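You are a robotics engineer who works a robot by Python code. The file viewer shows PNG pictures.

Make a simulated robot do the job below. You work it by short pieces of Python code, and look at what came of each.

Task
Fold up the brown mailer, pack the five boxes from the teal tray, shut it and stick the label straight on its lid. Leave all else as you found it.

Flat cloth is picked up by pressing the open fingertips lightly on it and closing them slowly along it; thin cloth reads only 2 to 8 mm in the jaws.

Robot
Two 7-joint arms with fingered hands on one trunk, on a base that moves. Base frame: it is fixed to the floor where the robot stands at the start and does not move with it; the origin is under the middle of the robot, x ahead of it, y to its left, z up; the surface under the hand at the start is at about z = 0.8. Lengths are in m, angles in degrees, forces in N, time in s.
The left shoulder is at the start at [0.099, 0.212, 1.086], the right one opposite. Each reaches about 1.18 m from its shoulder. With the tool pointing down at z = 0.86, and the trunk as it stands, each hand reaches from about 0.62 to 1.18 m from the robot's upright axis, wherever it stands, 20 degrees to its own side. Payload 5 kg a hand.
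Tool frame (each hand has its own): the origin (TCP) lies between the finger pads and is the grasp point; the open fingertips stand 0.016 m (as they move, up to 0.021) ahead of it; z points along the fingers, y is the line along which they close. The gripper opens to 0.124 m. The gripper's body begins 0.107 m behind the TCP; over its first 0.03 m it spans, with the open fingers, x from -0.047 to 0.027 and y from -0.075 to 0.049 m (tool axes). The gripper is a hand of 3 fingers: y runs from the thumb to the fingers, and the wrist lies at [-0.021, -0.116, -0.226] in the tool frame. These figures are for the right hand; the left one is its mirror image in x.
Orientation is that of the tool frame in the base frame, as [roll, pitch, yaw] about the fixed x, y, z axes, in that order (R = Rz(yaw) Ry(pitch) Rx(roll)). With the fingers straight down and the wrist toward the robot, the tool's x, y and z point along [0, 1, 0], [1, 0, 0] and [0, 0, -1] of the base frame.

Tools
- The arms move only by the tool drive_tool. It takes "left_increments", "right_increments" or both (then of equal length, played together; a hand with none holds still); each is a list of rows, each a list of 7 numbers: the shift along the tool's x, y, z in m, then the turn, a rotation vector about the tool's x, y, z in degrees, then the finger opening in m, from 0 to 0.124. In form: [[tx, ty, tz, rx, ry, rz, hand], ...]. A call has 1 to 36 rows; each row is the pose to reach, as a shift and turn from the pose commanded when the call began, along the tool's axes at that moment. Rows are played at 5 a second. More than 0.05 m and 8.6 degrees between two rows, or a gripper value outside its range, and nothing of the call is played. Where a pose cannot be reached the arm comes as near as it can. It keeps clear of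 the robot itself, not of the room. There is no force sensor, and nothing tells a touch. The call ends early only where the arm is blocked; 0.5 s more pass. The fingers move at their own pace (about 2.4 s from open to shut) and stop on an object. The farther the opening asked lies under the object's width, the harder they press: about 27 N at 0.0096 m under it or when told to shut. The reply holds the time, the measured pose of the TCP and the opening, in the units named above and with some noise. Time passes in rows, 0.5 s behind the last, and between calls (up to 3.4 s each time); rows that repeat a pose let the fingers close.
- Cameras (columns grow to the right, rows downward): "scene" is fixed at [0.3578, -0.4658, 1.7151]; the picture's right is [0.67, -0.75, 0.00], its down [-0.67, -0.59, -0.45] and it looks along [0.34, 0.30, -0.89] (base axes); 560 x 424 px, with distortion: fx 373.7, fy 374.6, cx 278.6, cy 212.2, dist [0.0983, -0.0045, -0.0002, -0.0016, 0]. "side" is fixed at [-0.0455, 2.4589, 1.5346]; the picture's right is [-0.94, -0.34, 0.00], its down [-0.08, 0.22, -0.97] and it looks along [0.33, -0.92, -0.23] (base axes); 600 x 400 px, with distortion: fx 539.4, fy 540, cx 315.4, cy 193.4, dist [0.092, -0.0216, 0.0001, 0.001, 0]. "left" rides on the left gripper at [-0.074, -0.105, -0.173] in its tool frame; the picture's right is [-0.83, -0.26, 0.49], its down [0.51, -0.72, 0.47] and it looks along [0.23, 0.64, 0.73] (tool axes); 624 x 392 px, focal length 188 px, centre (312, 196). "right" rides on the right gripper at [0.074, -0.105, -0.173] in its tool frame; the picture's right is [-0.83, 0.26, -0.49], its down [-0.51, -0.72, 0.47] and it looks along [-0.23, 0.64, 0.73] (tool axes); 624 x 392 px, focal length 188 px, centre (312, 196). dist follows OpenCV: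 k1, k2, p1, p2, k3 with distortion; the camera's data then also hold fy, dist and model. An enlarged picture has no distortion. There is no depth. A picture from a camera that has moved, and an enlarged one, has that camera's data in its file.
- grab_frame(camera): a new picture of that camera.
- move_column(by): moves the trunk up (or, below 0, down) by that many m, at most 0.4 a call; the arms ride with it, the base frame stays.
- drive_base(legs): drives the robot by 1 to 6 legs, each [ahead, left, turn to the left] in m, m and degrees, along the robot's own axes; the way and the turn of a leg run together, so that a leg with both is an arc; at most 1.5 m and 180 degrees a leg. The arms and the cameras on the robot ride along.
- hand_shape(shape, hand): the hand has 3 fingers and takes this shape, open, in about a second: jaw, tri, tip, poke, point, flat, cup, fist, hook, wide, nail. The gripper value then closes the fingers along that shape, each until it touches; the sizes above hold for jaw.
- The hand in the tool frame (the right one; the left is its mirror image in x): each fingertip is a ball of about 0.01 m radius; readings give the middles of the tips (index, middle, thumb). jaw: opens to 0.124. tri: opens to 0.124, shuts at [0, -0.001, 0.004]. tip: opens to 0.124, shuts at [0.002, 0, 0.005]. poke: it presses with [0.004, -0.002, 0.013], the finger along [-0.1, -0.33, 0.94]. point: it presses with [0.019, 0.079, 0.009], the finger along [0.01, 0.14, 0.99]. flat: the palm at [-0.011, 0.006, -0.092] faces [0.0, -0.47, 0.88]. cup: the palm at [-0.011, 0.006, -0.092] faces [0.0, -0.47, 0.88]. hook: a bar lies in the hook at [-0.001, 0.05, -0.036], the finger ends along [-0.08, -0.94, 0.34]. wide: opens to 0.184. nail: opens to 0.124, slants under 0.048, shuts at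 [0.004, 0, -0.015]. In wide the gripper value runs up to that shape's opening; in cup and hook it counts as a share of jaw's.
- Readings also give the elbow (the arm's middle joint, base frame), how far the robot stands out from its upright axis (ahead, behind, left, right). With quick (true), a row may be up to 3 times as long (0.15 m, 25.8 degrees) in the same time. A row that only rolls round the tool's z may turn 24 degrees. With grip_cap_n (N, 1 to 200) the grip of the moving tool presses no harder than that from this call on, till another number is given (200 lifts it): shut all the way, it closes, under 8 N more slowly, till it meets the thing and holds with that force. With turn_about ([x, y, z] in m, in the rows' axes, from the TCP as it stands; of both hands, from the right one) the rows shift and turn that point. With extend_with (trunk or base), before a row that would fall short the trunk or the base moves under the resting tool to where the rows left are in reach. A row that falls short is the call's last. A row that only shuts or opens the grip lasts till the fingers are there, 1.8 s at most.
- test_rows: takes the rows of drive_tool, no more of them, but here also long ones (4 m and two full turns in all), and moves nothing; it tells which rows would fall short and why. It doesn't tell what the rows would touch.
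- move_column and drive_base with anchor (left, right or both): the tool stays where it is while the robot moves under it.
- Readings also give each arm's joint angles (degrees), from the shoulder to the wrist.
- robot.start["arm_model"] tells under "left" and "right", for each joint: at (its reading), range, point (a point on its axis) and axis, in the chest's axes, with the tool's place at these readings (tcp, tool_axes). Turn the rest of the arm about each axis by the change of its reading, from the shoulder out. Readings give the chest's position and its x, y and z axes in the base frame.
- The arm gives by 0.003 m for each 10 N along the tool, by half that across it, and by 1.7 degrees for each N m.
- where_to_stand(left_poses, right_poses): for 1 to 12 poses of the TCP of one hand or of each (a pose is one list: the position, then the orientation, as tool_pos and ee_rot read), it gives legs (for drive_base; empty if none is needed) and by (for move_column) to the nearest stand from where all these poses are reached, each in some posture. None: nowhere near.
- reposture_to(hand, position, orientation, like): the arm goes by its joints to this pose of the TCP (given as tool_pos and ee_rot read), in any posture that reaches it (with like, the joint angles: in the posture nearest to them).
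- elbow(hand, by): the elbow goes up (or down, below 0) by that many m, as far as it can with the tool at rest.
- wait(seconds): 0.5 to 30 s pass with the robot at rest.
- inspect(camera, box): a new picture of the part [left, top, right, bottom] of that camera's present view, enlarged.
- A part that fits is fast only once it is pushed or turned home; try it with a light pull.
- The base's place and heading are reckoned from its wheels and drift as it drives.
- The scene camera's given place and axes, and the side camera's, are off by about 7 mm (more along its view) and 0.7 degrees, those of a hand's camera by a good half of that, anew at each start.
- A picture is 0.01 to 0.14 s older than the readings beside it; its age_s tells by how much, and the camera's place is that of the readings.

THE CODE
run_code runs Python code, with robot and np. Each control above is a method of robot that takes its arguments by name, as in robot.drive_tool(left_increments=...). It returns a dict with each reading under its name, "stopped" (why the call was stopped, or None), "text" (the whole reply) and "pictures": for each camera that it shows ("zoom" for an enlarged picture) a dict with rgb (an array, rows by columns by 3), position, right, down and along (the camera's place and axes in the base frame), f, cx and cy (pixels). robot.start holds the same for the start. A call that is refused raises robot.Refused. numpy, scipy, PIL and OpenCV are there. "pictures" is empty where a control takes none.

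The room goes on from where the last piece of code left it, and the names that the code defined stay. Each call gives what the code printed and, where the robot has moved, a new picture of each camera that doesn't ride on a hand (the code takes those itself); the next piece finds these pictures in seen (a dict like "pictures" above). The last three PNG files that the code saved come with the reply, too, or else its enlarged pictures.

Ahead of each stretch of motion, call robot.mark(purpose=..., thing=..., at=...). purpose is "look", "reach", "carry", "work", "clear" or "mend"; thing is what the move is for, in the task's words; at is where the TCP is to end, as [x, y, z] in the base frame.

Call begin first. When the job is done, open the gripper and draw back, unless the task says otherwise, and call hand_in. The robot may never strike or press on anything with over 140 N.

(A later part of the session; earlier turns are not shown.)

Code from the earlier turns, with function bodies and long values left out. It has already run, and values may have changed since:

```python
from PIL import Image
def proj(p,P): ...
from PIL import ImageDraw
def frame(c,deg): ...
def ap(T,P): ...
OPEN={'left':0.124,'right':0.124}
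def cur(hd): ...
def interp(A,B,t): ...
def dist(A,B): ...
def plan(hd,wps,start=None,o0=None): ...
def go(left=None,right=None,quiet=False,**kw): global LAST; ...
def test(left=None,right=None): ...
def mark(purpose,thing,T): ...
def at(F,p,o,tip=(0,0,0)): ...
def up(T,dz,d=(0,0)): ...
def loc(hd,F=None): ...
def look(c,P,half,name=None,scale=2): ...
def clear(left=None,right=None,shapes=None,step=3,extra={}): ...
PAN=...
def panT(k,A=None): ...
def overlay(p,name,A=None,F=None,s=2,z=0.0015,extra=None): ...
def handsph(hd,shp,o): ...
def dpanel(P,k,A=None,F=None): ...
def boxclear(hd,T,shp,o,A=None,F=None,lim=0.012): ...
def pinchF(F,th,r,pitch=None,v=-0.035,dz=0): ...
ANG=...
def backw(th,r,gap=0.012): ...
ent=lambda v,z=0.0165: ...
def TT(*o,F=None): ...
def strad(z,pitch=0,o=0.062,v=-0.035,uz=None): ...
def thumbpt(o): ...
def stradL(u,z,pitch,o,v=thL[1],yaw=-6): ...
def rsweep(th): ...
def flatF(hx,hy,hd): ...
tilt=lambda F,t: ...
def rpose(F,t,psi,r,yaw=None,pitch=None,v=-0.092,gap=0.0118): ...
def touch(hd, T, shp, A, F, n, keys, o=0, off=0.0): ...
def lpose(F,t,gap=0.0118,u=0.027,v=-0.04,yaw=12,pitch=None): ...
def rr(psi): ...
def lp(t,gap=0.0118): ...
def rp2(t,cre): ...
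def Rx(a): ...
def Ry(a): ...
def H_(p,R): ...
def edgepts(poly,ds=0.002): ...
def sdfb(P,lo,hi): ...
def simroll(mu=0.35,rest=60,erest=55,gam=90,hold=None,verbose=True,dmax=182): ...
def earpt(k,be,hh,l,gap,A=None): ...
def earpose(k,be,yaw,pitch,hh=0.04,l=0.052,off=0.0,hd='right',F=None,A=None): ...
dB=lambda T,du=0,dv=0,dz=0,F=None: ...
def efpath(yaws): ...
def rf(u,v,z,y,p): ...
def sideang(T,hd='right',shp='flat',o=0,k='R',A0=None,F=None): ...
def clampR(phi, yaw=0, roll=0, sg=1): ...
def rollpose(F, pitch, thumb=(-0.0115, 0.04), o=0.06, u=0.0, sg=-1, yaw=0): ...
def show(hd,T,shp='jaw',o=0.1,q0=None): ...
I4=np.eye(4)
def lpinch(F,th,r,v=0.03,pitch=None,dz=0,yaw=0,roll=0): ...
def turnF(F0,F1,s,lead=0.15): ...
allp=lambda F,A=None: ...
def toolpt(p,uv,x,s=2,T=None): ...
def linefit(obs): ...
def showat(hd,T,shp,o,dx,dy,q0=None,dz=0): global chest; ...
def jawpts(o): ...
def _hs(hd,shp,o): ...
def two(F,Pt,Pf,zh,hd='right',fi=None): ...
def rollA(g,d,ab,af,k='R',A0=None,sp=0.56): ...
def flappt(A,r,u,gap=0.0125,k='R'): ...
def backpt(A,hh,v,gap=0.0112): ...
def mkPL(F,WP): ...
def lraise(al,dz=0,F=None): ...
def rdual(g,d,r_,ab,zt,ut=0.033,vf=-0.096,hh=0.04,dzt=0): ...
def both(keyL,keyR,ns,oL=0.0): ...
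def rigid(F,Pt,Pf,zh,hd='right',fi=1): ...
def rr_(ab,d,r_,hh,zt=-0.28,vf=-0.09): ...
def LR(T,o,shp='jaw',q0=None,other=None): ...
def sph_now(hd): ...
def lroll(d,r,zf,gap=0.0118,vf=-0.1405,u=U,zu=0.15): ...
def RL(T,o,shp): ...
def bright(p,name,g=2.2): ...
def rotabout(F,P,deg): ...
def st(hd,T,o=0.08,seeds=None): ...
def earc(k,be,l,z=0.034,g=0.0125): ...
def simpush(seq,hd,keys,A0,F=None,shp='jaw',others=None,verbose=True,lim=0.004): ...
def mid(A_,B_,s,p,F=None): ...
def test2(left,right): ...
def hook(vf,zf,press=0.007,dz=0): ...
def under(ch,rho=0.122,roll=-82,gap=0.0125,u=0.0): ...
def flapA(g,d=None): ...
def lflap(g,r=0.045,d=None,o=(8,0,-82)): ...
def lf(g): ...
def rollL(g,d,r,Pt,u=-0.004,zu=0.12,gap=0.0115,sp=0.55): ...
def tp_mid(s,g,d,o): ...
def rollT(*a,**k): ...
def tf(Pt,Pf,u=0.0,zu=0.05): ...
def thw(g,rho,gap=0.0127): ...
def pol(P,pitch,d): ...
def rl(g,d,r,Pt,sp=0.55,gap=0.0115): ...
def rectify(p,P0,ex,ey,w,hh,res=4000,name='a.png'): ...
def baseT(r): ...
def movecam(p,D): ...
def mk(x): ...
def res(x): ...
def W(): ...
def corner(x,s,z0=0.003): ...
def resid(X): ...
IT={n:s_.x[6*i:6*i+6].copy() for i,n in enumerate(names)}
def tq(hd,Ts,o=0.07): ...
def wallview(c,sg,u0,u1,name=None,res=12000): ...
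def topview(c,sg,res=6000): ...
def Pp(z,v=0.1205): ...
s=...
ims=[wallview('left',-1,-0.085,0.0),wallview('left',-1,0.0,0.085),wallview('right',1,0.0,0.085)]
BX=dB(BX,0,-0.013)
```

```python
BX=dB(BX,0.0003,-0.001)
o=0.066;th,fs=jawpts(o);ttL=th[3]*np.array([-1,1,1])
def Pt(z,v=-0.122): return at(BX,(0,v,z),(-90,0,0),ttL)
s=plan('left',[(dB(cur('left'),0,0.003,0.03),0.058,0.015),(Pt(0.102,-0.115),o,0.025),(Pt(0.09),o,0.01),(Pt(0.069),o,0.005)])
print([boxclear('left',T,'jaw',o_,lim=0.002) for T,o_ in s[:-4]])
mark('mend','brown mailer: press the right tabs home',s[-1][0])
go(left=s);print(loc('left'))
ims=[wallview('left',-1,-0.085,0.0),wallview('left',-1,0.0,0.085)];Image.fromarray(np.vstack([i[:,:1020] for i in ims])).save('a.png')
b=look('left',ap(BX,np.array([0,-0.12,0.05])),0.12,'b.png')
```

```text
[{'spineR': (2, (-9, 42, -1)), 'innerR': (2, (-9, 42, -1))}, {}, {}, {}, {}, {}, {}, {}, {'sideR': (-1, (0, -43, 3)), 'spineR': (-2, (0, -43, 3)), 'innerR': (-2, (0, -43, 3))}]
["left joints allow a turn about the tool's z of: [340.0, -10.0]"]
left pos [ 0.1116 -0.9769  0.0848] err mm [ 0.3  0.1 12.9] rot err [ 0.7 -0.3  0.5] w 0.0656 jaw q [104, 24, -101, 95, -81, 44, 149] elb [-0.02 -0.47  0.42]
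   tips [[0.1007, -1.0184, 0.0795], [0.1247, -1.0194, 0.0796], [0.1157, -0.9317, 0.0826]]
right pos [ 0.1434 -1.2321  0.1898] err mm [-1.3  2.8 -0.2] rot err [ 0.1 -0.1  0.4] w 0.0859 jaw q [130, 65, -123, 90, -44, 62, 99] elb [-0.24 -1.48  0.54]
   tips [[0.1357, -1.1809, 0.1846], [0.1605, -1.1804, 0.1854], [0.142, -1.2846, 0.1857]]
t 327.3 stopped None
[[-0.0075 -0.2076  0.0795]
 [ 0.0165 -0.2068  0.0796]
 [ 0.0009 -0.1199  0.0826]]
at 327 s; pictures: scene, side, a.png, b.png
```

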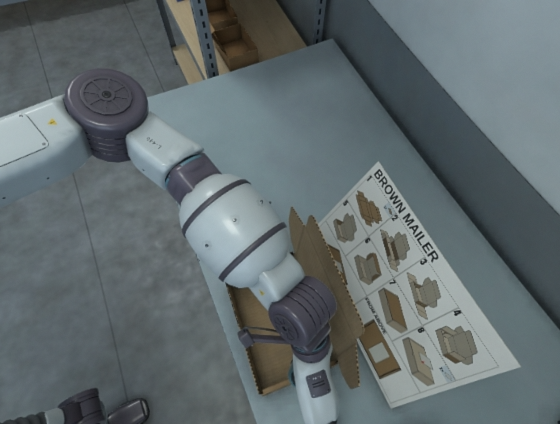

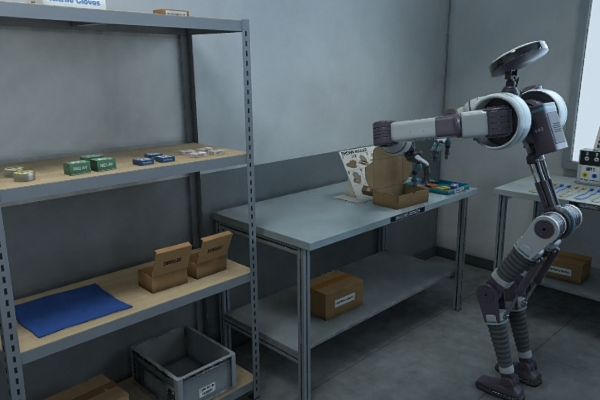

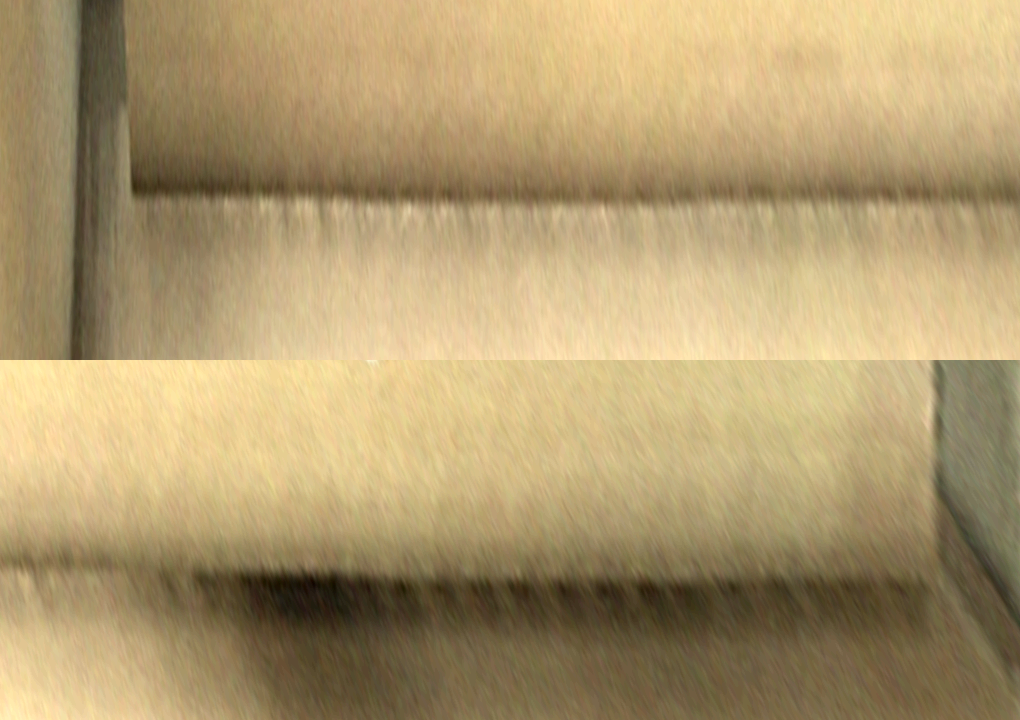

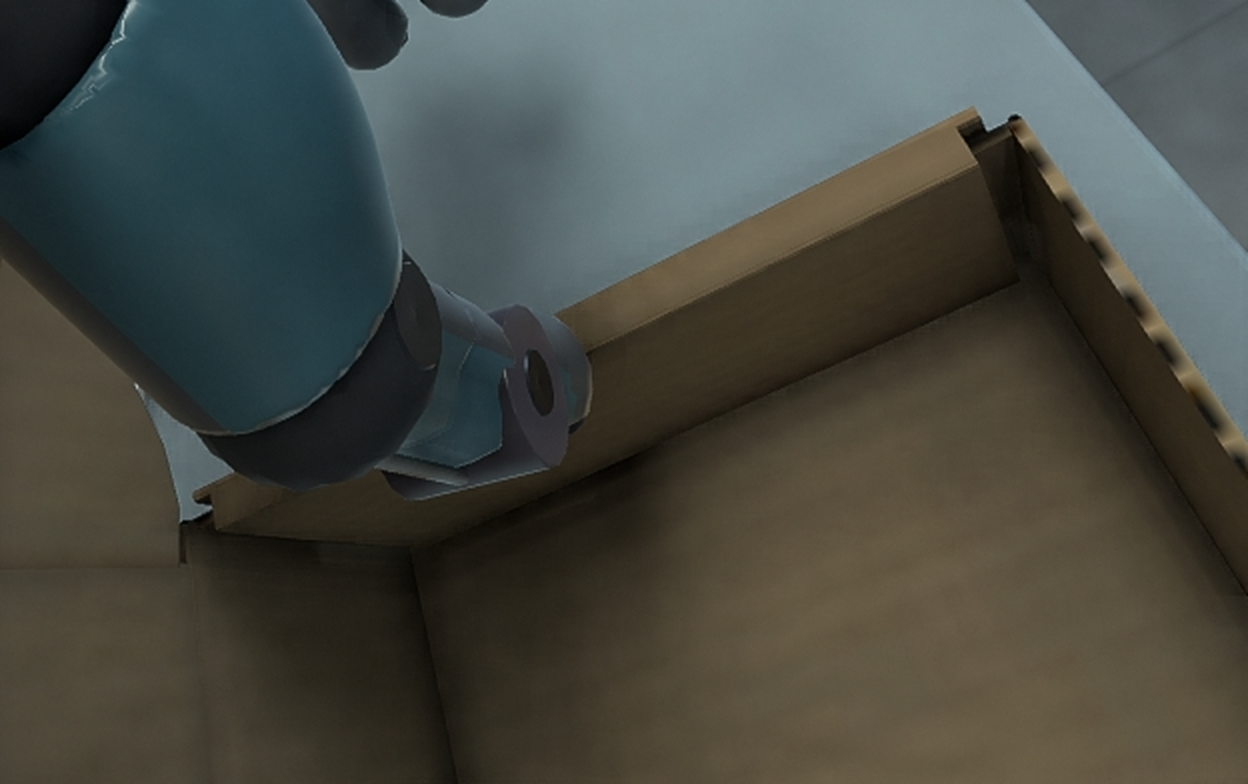

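```python
def tipmid(o,hd='right'):
    th,fs=jawpts(o);return (th[3]+(fs[0][3]+fs[1][3])/2)/2*np.array([1 if hd=='right' else -1,1,1])*np.array([0,1,1])
def graspT(n,yaw,o,z=0.0138,off=(0,0),x=None):
    x=IT[n] if x is None else x
    return at(frame([x[0],x[1],0],yaw),(off[0],off[1],z),(0,1.3,0),tipmid(o))
def drawit(p,name,ns=None,extra=None,g=1.6,s=2):
    im=Image.fromarray(np.clip(p['rgb']*g,0,255).astype('uint8'));im=im.resize((im.width*s,im.height*s),Image.LANCZOS);d=ImageDraw.Draw(im,'RGBA')
    for n in ns or IT:
        P=np.array([corner(IT[n],q,IZ.get(n,0.003)) for q in((1,1,1),(1,-1,1),(-1,-1,1),(-1,1,1),(1,1,1))])
        if ((P-p['position'])@p['along']>0.02).all(): d.line([tuple(x) for x in (proj(p,P)+0.5)*s-0.5],fill=(0,255,0,200),width=1)
    if extra is not None:
        for c in extra:
            Q=c+0.01*np.c_[np.cos(np.linspace(0,6.3,30)),np.sin(np.linspace(0,6.3,30)),np.zeros(30)];d.line([tuple(x) for x in (proj(p,Q)+0.5)*s-0.5],fill=(255,255,255,220),width=1)
    im.save(name)
IZ={}
def tipsat(T,o,hd='right'):
    th,fs=jawpts(o);return ap(T,np.array([fs[0][3],fs[1][3],th[3]])*np.array([1 if hd=='right' else -1,1,1]))
oS=0.063;Gs=graspT('SEAL',78.15,oS,off=(0,-0.002))
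print(tipsat(Gs,oS))
T5=at(I4,(0.10,-0.56,0.16),(-80,0,0))
sl=plan('left',[(Pt(0.09),0.066,0.008),(Pt(0.125,-0.10),0.066,0.025),(up(T5,-0.02,(0.02,-0.1)),0.06,0.045),(T5,0.06,0.035)])
sr=plan('right',[(up(Gs,0.04),oS,0.015)])
sr=[(cur('right'),OPEN['right'])]*max(0,len(sl)-len(sr))+sr
print([boxclear('left',T,'jaw',o_,lim=0.004) for T,o_ in sl[2:]]);clear(sl,sr)
if test2(sl,sr):
    mark('reach','SEAL box in the teal tray',Gs)
    go(sl,sr)
    p=look('right',Gs[:3,3],0.1);drawit(p,'a.png',extra=tipsat(Gs,oS))
    ims=[wallview('left',-1,-0.085,0.0),wallview('left',-1,0.0,0.085),wallview('scene',1,0.0,0.085)];Image.fromarray(np.vstack([i[:,:1020] for i in ims])).save('b.png')
    overlay(look('scene',BX[:3,3]+[0,0,0.08],0.24),'c.png')
```

```text
[[ 0.21   -1.2005  0.0139]
 [ 0.2343 -1.2056  0.0139]
 [ 0.2014 -1.284   0.0137]]
[{'sideR': (2, (0, -43, 3)), 'spineR': (1, (0, -43, 3)), 'innerR': (1, (0, -43, 3))}, {}, {}, {}, {}, {}, {}, {}, {}, {}, {}, {}, {}]
clear: {('left', 'table(hand)'): (0.061, 0), ('right', 'table(hand)'): (0.043, 14)} ik err 0.0001 {'left': [96, 68, -83, 106, -69, 58, 128], 'right': [90, 60, -81, 76, -60, 62, 104]}
every row is in reach
["left joints allow a turn about the tool's z of: [320.0, -30.0]", "right joints allow a turn about the tool's z of: [40.0, -290.0]"]
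left pos [ 0.0999 -0.5588  0.1602] err mm [-0.1  1.2  0.2] rot err [-0.6 -0.1  0.1] w 0.0605 jaw q [106, 69, -95, 106, -65, 54, 126] elb [-0.26 -0.2   0.46]
   tips [[0.0985, -0.5994, 0.1564], [0.1224, -0.5954, 0.1551], [0.0913, -0.518, 0.1557]]
right pos [ 0.2113 -1.2411  0.0566] err mm [ 1.2  1.9 -1.1] rot err [-0.  -0.2  0.3] w 0.0625 jaw q [115, 57, -121, 76, -36, 51, 92] elb [-0.18 -1.44  0.48]
   tips [[0.2122, -1.1995, 0.0526], [0.235, -1.2041, 0.0529], [0.2034, -1.2816, 0.0523]]
t 331.4 stopped None
at 331 s; pictures: scene, side, a.png, b.png, c.png
```

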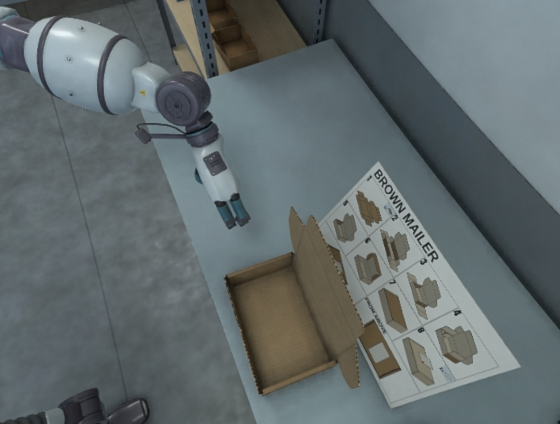

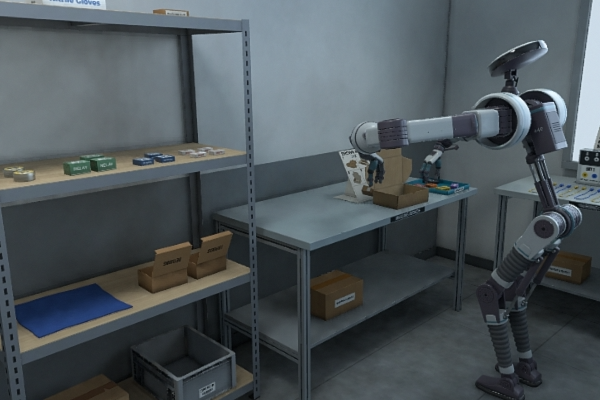

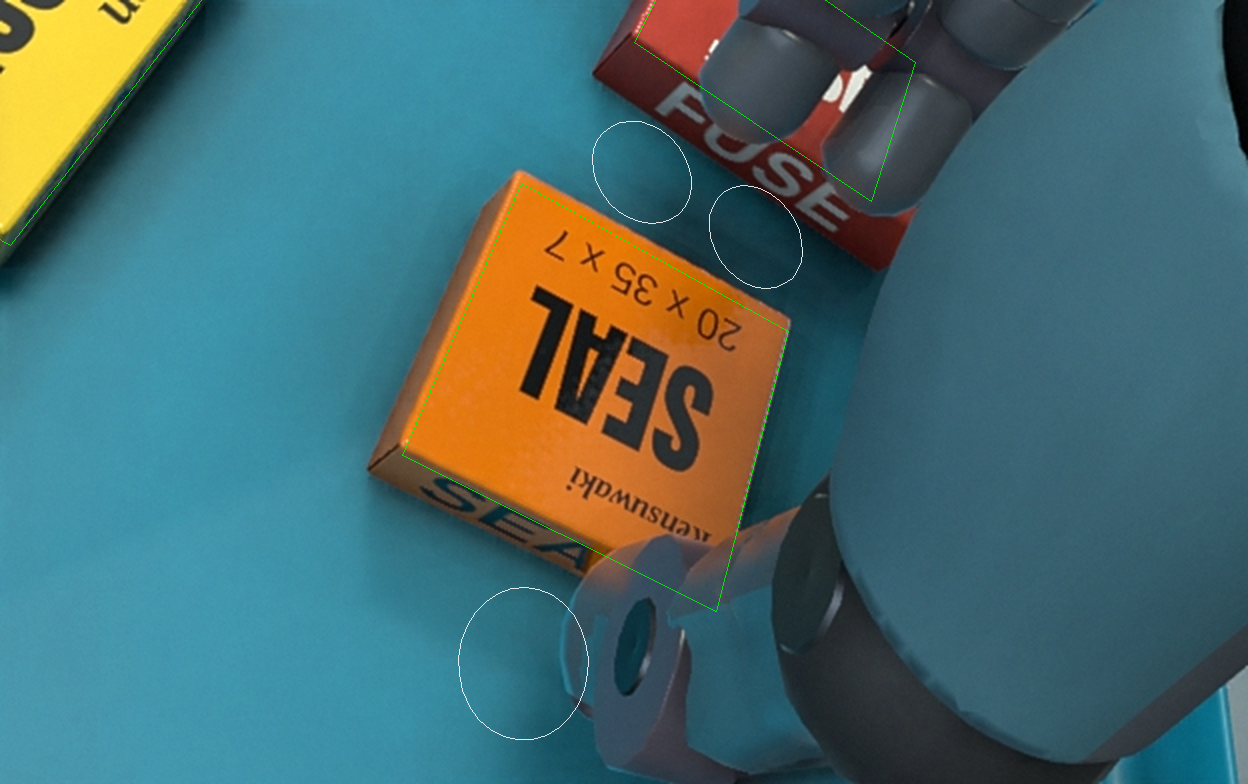

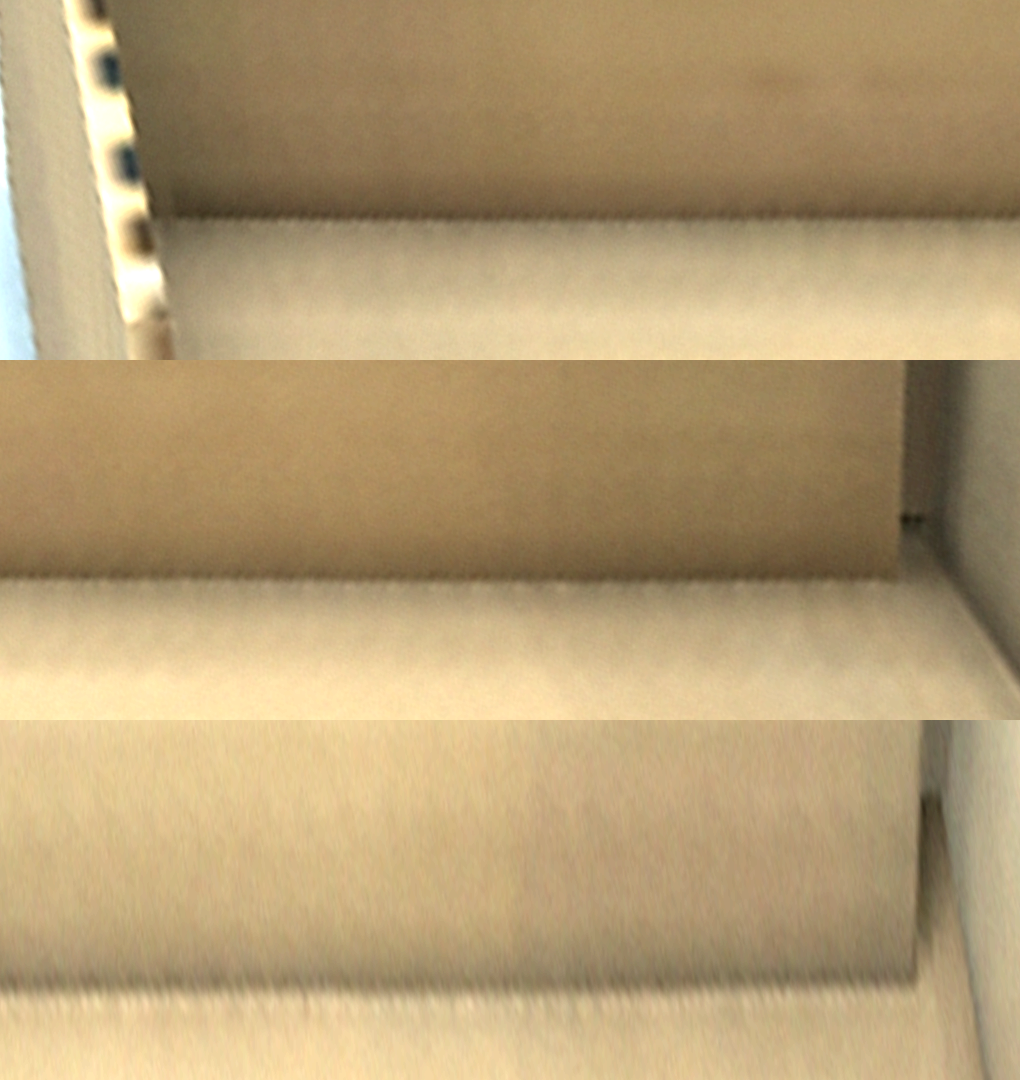

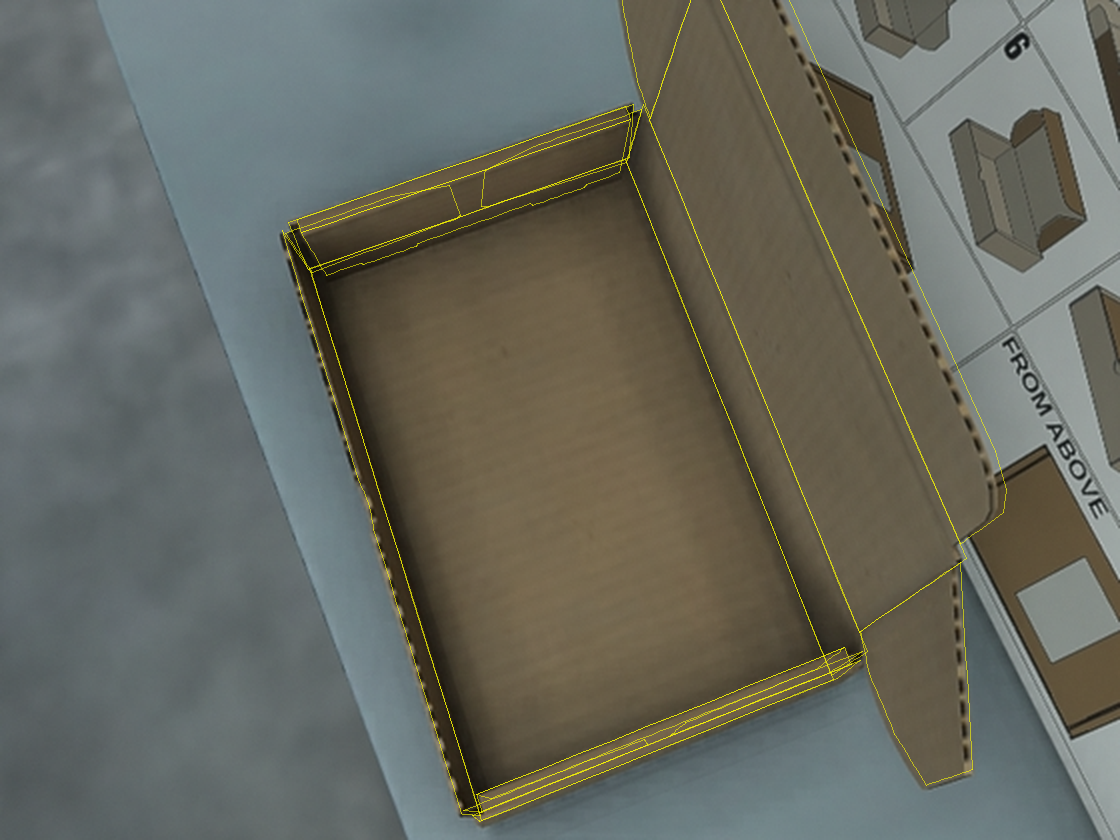

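```python
ANG['back']=86.2
PL={'SEAL':(0.016,0.040,0.003),'BELT':(0.022,-0.047,0.003),'SENSOR':(-0.037,0.036,0.003),'SPRING':(0.012,-0.047,0.003+0.0176),'FUSE':(-0.037,0.036,0.003+0.0188)}
for n,o_,du in(('SEAL',0.06,0),('BELT',0.064,-0.02),('SENSOR',0.085,0),('SPRING',0.05,-0.008),('FUSE',0.066,0)):
    u_,v_,z_=PL[n];T=at(BX,(u_+du,v_,z_+0.011),(90,1.3,0),tipmid(o_))
    r={}
    for dz in(0,0.02,0.04,0.06,0.08,0.1):
        for k,v in boxclear('right',up(T,dz),'jaw',o_,lim=0.02).items():
            if k!='base' and v[0]<r.get(k,(99,))[0]: r[k]=v
    print(n,r);clear(right=[(T,o_)])
```

```text
SEAL {'lid': (16, (0, -116, -226)), 'tuck': (16, (0, -116, -226)), 'efL': (17, (10, 59, -42)), 'ebL': (13, (-17, 59, -42)), 'sideL': (16, (10, 59, -42)), 'spineL': (10, (10, 59, -42)), 'innerL': (10, (10, 59, -42))}
clear: {('right', 'table(hand)'): (0.003, 0)} ik err 0.0001 {'left': [102, 69, -90, 106, -67, 56, 127], 'right': [117, 22, -128, 92, -53, 20, 134]}
BELT {'efR': (19, (0, -47, -18)), 'ebR': (17, (0, -47, -44)), 'sideR': (18, (0, -47, -61)), 'spineR': (11, (0, -47, -61)), 'innerR': (11, (0, -47, -61)), 'dustR': (18, (0, -116, -226))}
clear: {('right', 'table(hand)'): (0.003, 0)} ik err 0.0001 {'left': [102, 69, -90, 106, -67, 56, 127], 'right': [115, 34, -125, 99, -59, 23, 132]}
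SENSOR {'efL': (12, (10, 64, -43)), 'sideL': (15, (10, 64, -43)), 'spineL': (10, (10, 64, -36)), 'innerL': (9, (10, 64, -43))}
clear: {('right', 'table(hand)'): (0.003, 0)} ik err 0.0001 {'left': [102, 69, -90, 106, -67, 56, 127], 'right': [123, 20, -137, 101, -48, 10, 134]}
SPRING {'spineR': (16, (0, -45, -44)), 'innerR': (16, (0, -45, -44))}
clear: {('right', 'table(hand)'): (0.02, 0)} ik err 0.0001 {'left': [102, 69, -90, 106, -67, 56, 127], 'right': [116, 34, -125, 99, -60, 24, 133]}
FUSE {'efL': (17, (10, 60, -42)), 'sideL': (19, (10, 60, -42)), 'spineL': (13, (10, 60, -42)), 'innerL': (13, (10, 60, -42))}
clear: {('right', 'table(hand)'): (0.022, 0)} ik err 0.0001 {'left': [102, 69, -90, 106, -67, 56, 127], 'right': [125, 20, -137, 102, -49, 11, 136]}
at 331 s; pictures: none, as the robot has not moved
```

```python
Gs=graspT('SEAL',78.15,oS,z=0.0145,off=(-0.003,-0.002))
s=plan('right',[(up(Gs,0.012),oS,0.014),(Gs,oS,0.008)])
s+=[(Gs,0.035)]*3
mark('reach','SEAL box in the teal tray',Gs)
go(right=s,grip_cap_n=12)
p=look('right',Gs[:3,3],0.1);drawit(p,'a.png')
```

```text
["right joints allow a turn about the tool's z of: [40.0, -290.0]"]
left pos [ 0.0994 -0.5587  0.1603] err mm [-0.6  1.3  0.3] rot err [-0.6 -0.1  0.1] w 0.0605 jaw q [106, 69, -95, 106, -65, 54, 126] elb [-0.26 -0.2   0.46]
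   tips [[0.0981, -0.5993, 0.1565], [0.1219, -0.5953, 0.1552], [0.0908, -0.5179, 0.1558]]
right pos [ 0.2111 -1.2441  0.0201] err mm [1.7 1.8 1.7] rot err [-0.3 -0.3  0.4] w 0.0431 jaw q [111, 55, -120, 73, -35, 50, 89] elb [-0.17 -1.44  0.46]
   tips [[0.2082, -1.2143, 0.0159], [0.2327, -1.2182, 0.0155], [0.2038, -1.2788, 0.0169]]
t 334.2 stopped None
at 334 s; pictures: scene, side, a.png
```

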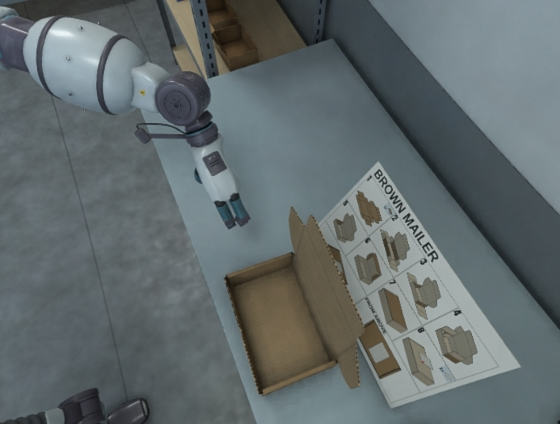

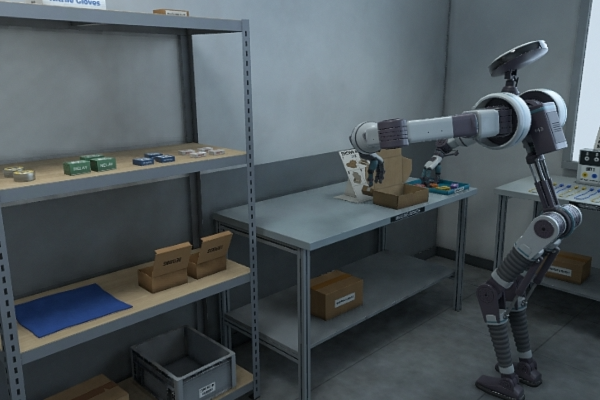

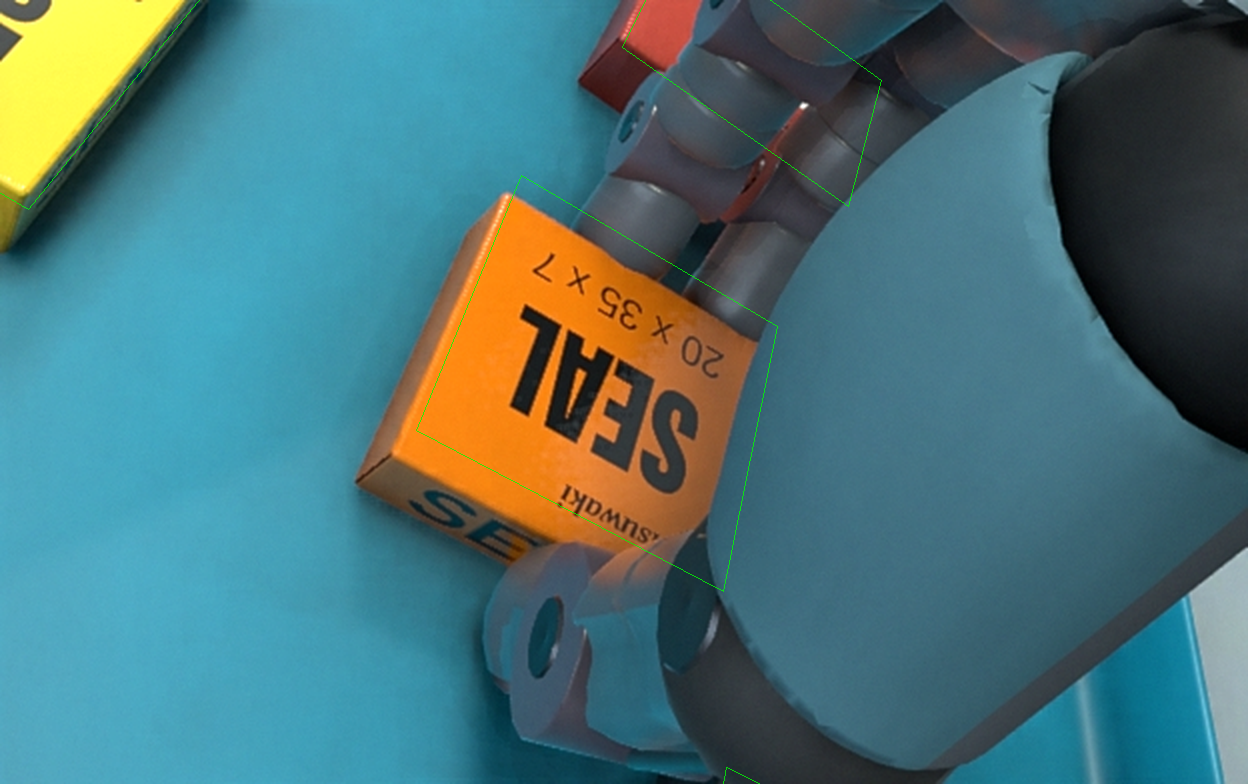

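```python
def smooth(A,wps,r=0.035,n=4):
    """round the corners of a waypoint list (T,o,v[,deg])"""
    out=[];P=A
    for i,w in enumerate(wps):
        if i==len(wps)-1: out.append(w);break
        B=w[0];C=wps[i+1][0];d1=dist(P,B)[0];d2=dist(B,C)[0];rr=min(r,0.48*d1,0.48*d2)
        if rr<0.004: out.append(w);P=B;continue
        a=interp(B,P,rr/d1);c=interp(B,C,rr/d2);out.append((a,)+tuple(w[1:]))
        for k in range(1,n+1):
            t=k/n;out.append((interp(interp(a,B,t),interp(B,c,t),t),w[1],w[2]*(1-t)+wps[i+1][2]*t)+tuple(w[3:]))
        P=B
    return out
def placeT(n,o,du=0,dz=0.0105):
    u_,v_,z_=PL[n];return at(BX,(u_+du,v_,z_+dz),(90,1.3,0),tipmid(o))
def itemclear(seq,half,zb,off=0):
    # corners of the held box against the mailer
    m={}
    for T,o in seq:
        P=ap(T,np.array([[off+a*half[0],b*half[1],zb] for a in(-1,0,1) for b in(-1,0,1)]))
        for k in PAN:
            if k!='base': m[k]=min(m.get(k,9),dpanel(P,k,None,None).min())
    return {k:round(float(v),3) for k,v in m.items() if v<0.015}
def pathclear(hd,seq,lim=0.012,shp='jaw',A=None):
    r={}
    for i,(T,o) in enumerate(seq):
        for k,v in boxclear(hd,T,shp,max(o,0),A,lim=lim).items():
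            if k!='base' and v[0]<r.get(k,(99,))[0]: r[k]=v+(i,)
    return r
def carry(Pl,A=None,zt=0.112):
    A=cur('right') if A is None else A
    M1=up(A,zt*0.62-A[2,3]);M3=up(Pl,zt-Pl[2,3])
    M2=at(BX,(-0.008,-0.19,zt),(90,1.3,0))
    return plan('right',smooth(A,[(M1,None,0.02,8),(M2,None,0.045,8),(M3,None,0.04,8),(up(Pl,0.012),None,0.025),(Pl,None,0.007)],0.04),start=A)
Pl=placeT('SEAL',0.045);s=carry(Pl)
print(len(s),pathclear('right',[(T,0.046) for T,o in s]),itemclear(s,(0.028,0.025),0.015));clear(right=s);test(right=s)
```

```text
20 {} {}
clear: {('right', 'table(hand)'): (0.002, 19)} ik err 0.0001 {'left': [93, 68, -79, 106, -70, 59, 129], 'right': [87, 30, -85, 92, -93, 48, 149]}
right_increments 20 every row is in reach
right fingertips at the last pose, as now bent (base frame): [[0.534, -0.302, 0.814], [0.556, -0.314, 0.814], [0.511, -0.363, 0.814]]
at 334 s; pictures: scene, side
```

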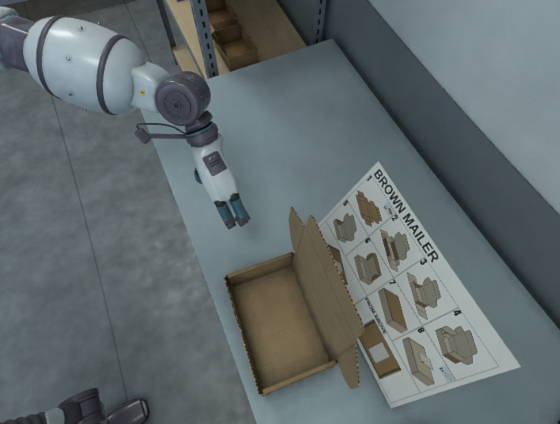

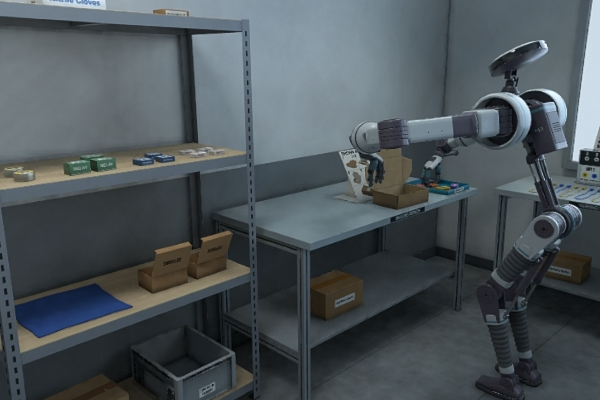

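```python
mark('carry','SEAL box into the mailer',Pl)
go(right=s)
print(loc('right'))
p=look('right',Pl[:3,3],0.12,'a.png');p=look('left',Pl[:3,3],0.16,'b.png')
```

```text
["right joints allow a turn about the tool's z of: [10.0, -170.0]"]
left pos [ 0.0998 -0.5591  0.1602] err mm [-0.2  0.9  0.2] rot err [-0.6 -0.1  0.1] w 0.0605 jaw q [106, 69, -95, 106, -65, 54, 126] elb [-0.26 -0.2   0.46]
   tips [[0.0984, -0.5997, 0.1564], [0.1223, -0.5957, 0.1551], [0.0912, -0.5183, 0.1557]]
right pos [ 0.1397 -0.7714  0.0204] err mm [-3.   1.7  2.8] rot err [ 0.1 -0.1  0.6] w 0.0424 jaw q [116, 23, -127, 93, -55, 21, 134] elb [-0.01 -1.21  0.5 ]
   tips [[0.1328, -0.7422, 0.0164], [0.1577, -0.7427, 0.0159], [0.1371, -0.8067, 0.017]]
t 338.5 stopped None
[[0.0038 0.0702 0.0164]
 [0.0286 0.0716 0.0159]
 [0.0129 0.0063 0.017 ]]
at 339 s; pictures: scene, side, a.png, b.png
```

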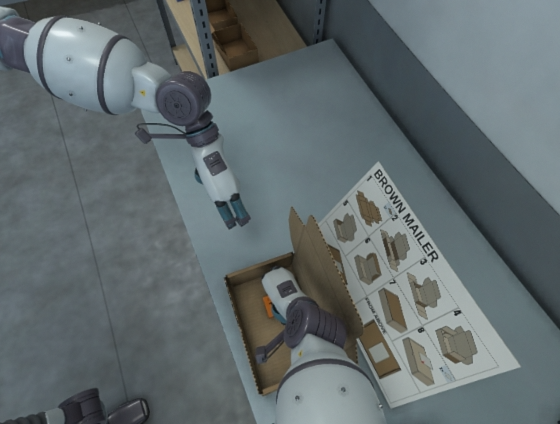

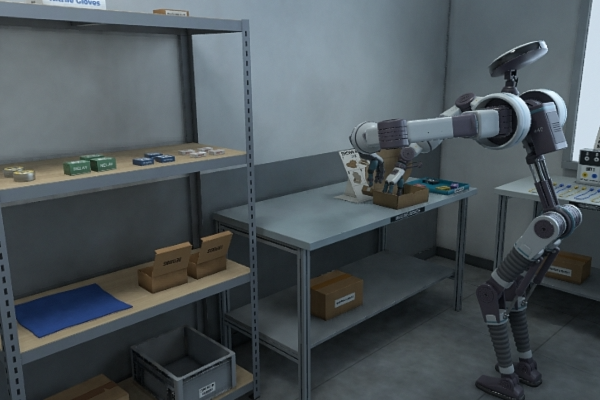

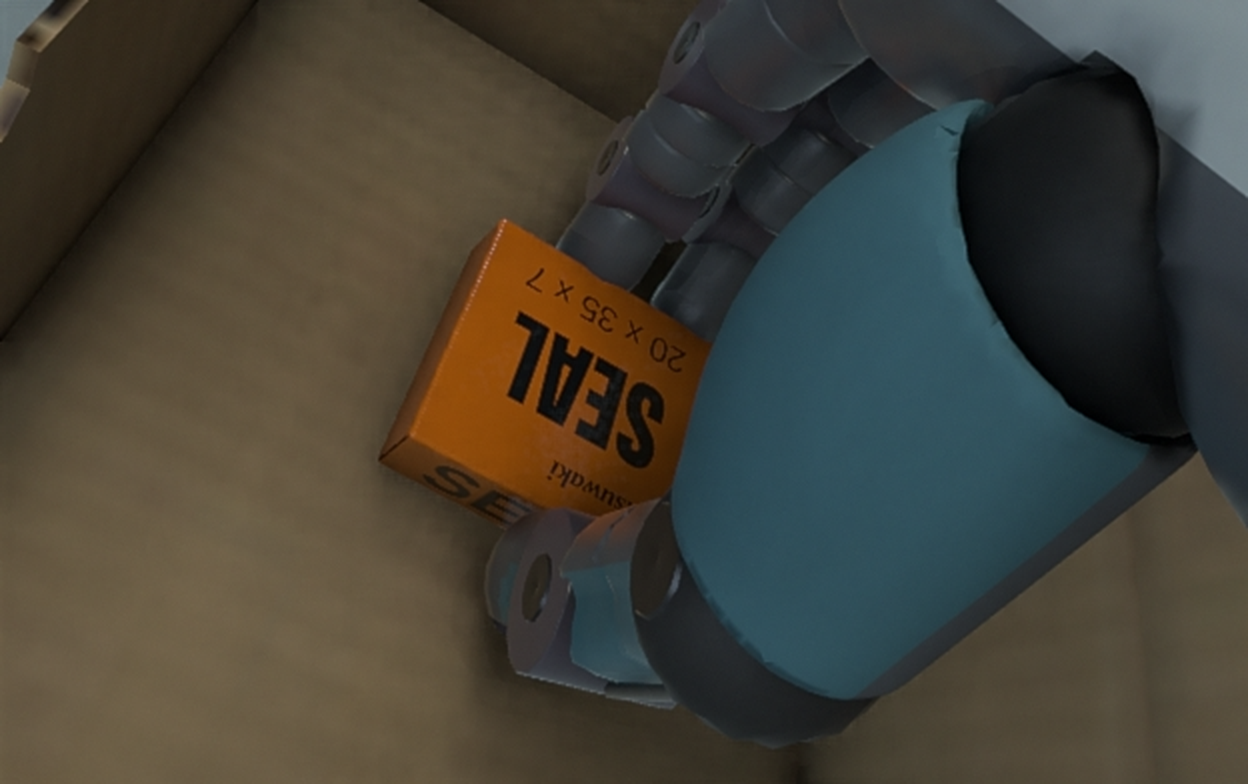

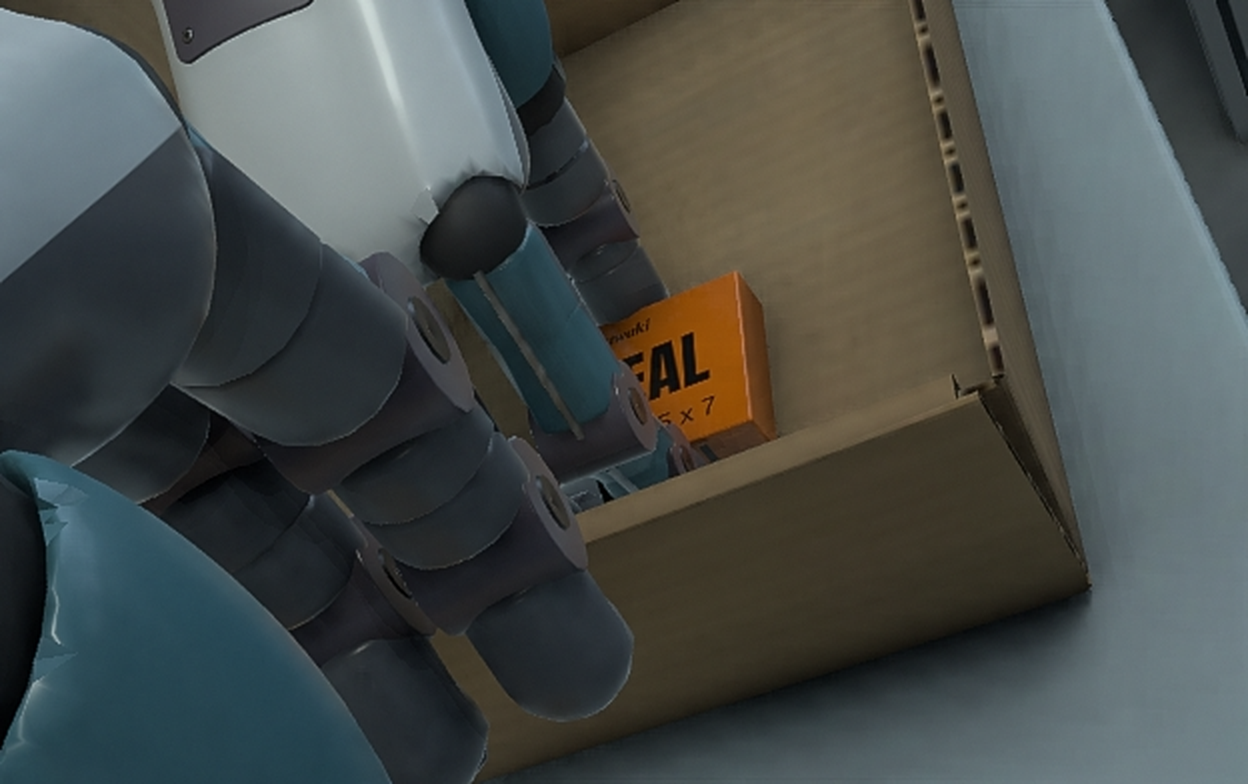

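```python
def back(Tn,o1,o2,zt=0.112,hv=0.0):
    A=cur('right');M1=up(A,zt-A[2,3]);M2=at(BX,(-0.008,-0.20,zt),(90,1.3,0));M3=up(Tn,max(0.085-Tn[2,3],0.02))
    s=[(up(A,0.001),o1),(up(A,0.002),o1),(up(A,0.003),o1)]
    return s+plan('right',smooth(s[-1][0],[(up(A,0.02),o1,0.014),(M1,o1,0.03,8),(M2,o1,0.045,8),(M3,o2,0.045,8),(Tn,o2,0.025,8)],0.04),start=s[-1][0],o0=o1)
oB=0.066;ttR=jawpts(oB)[0][3]
xb=IT['BELT'];Db=at(frame([xb[0],xb[1],0],78.1),(0,0.004,0.032),(0,0,0),ttR)
s=back(up(Db,0.02),0.057,oB)
print(len(s),pathclear('right',s));clear(right=s)
mark('reach','BELT box in the teal tray',Db)
go(right=s)
p=look('right',[xb[0]-0.02,xb[1],0.02],0.12);drawit(p,'a.png',ns=['BELT'],extra=tipsat(Db,oB))
overlay(look('scene',BX[:3,3]+[0,0,0.08],0.24),'c.png')
```

```text
21 {'innerL': (10, (10, 58, -42), 0), 'spineL': (11, (10, 58, -42), 3)}
clear: {('right', 'table(hand)'): (0.003, 0)} ik err 0.0001 {'left': [94, 68, -79, 106, -71, 59, 129], 'right': [93, 52, -82, 57, -58, 69, 96]}
["right joints allow a turn about the tool's z of: [50.0, -280.0]"]
left pos [ 0.1    -0.5589  0.1598] err mm [ 0.   1.1 -0.2] rot err [-0.6 -0.1  0.1] w 0.0605 jaw q [106, 69, -95, 106, -65, 55, 126] elb [-0.27 -0.2   0.46]
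   tips [[0.0987, -0.5995, 0.156], [0.1225, -0.5954, 0.1547], [0.0915, -0.5181, 0.1553]]
right pos [ 0.2733 -1.2866  0.0546] err mm [ 1.1  2.9 -0.3] rot err [-0.1  0.   0.6] w 0.0644 jaw q [110, 50, -116, 57, -34, 62, 87] elb [-0.14 -1.4   0.45]
   tips [[0.2722, -1.2434, 0.0491], [0.2971, -1.2493, 0.0493], [0.265, -1.3297, 0.0507]]
t 343.3 stopped None
at 343 s; pictures: scene, side, a.png, c.png
```

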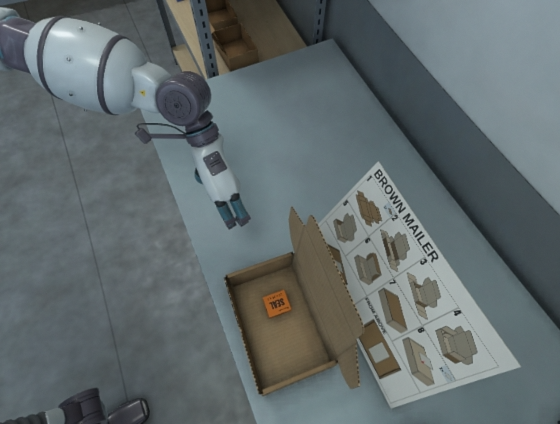

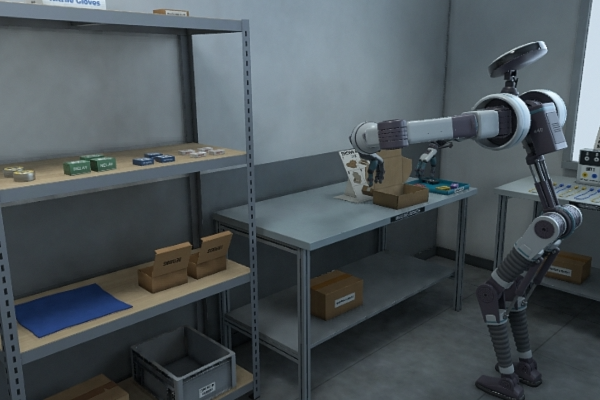

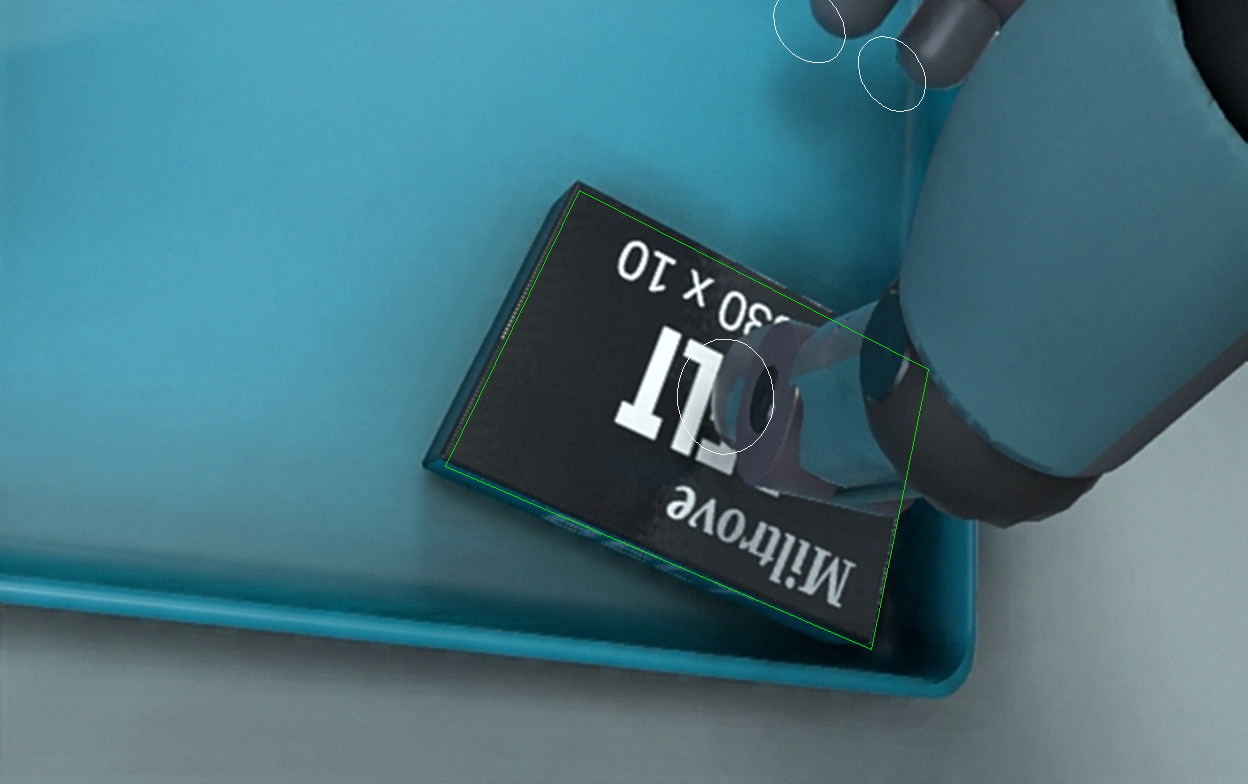

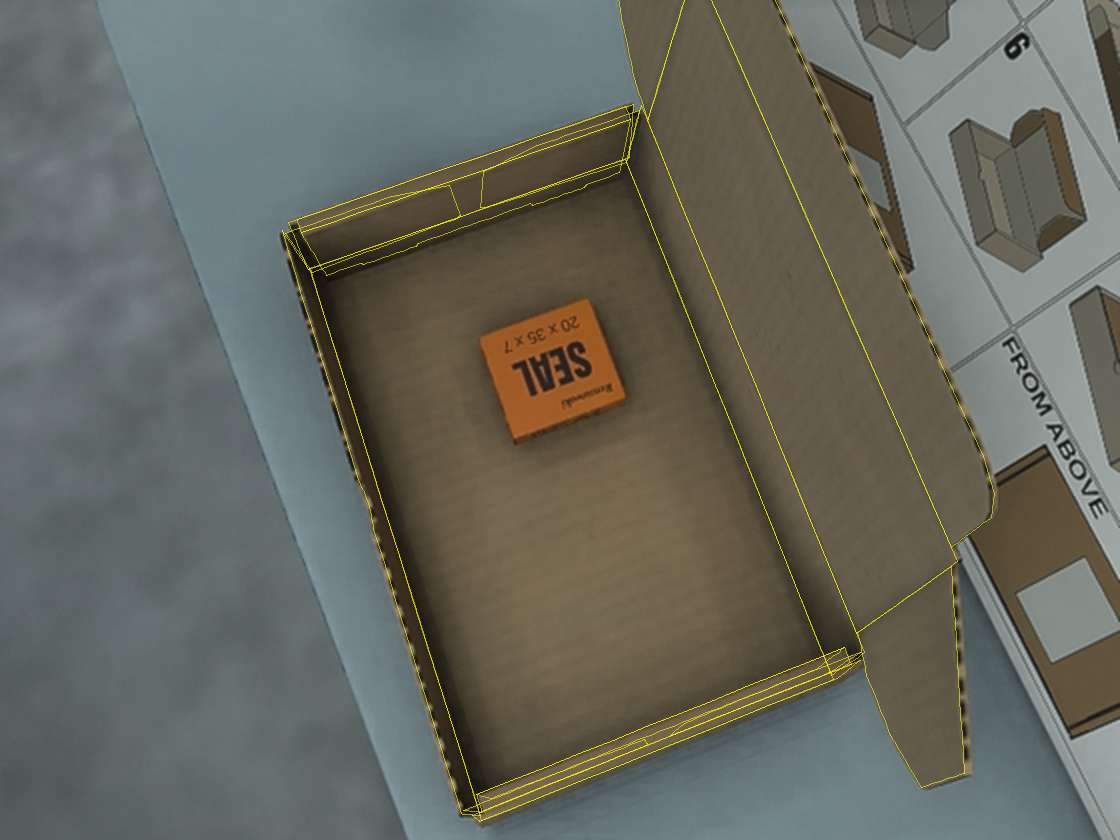

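```python
D0=up(Db,0.0003);D1=up(D0,0,(-0.006,0.021))
s=plan('right',[(up(D0,0.005),oB,0.01),(D0,oB,0.004),(D1,oB,0.006),(up(D1,0.012,(0,0)),oB,0.008)])
mark('work','BELT box: draw it out of the tray corner',D1)
go(right=s)
IT['BELT'][:2]+=[-0.006,0.021];xb=IT['BELT']
Gb=graspT('BELT',78.1,oB,z=0.0168,off=(-0.002,0.017))
p=look('right',[xb[0]-0.02,xb[1],0.02],0.12);drawit(p,'a.png',ns=['BELT'],extra=tipsat(Gb,oB));pb=p
```

```text
["right joints allow a turn about the tool's z of: [50.0, -290.0]"]
left pos [ 0.1    -0.5588  0.1598] err mm [-0.   1.2 -0.2] rot err [-0.6 -0.1  0.1] w 0.0605 jaw q [106, 69, -95, 106, -65, 55, 126] elb [-0.27 -0.2   0.46]
   tips [[0.0986, -0.5994, 0.156], [0.1225, -0.5954, 0.1547], [0.0914, -0.518, 0.1553]]
right pos [ 0.2683 -1.2652  0.0481] err mm [2.1 3.3 0.9] rot err [-0.2 -0.1  0.6] w 0.0643 jaw q [110, 50, -116, 61, -36, 59, 89] elb [-0.14 -1.4   0.45]
   tips [[0.2673, -1.222, 0.0425], [0.2922, -1.2279, 0.0428], [0.2596, -1.3082, 0.0443]]
t 345.5 stopped None
at 345 s; pictures: scene, side, a.png
```

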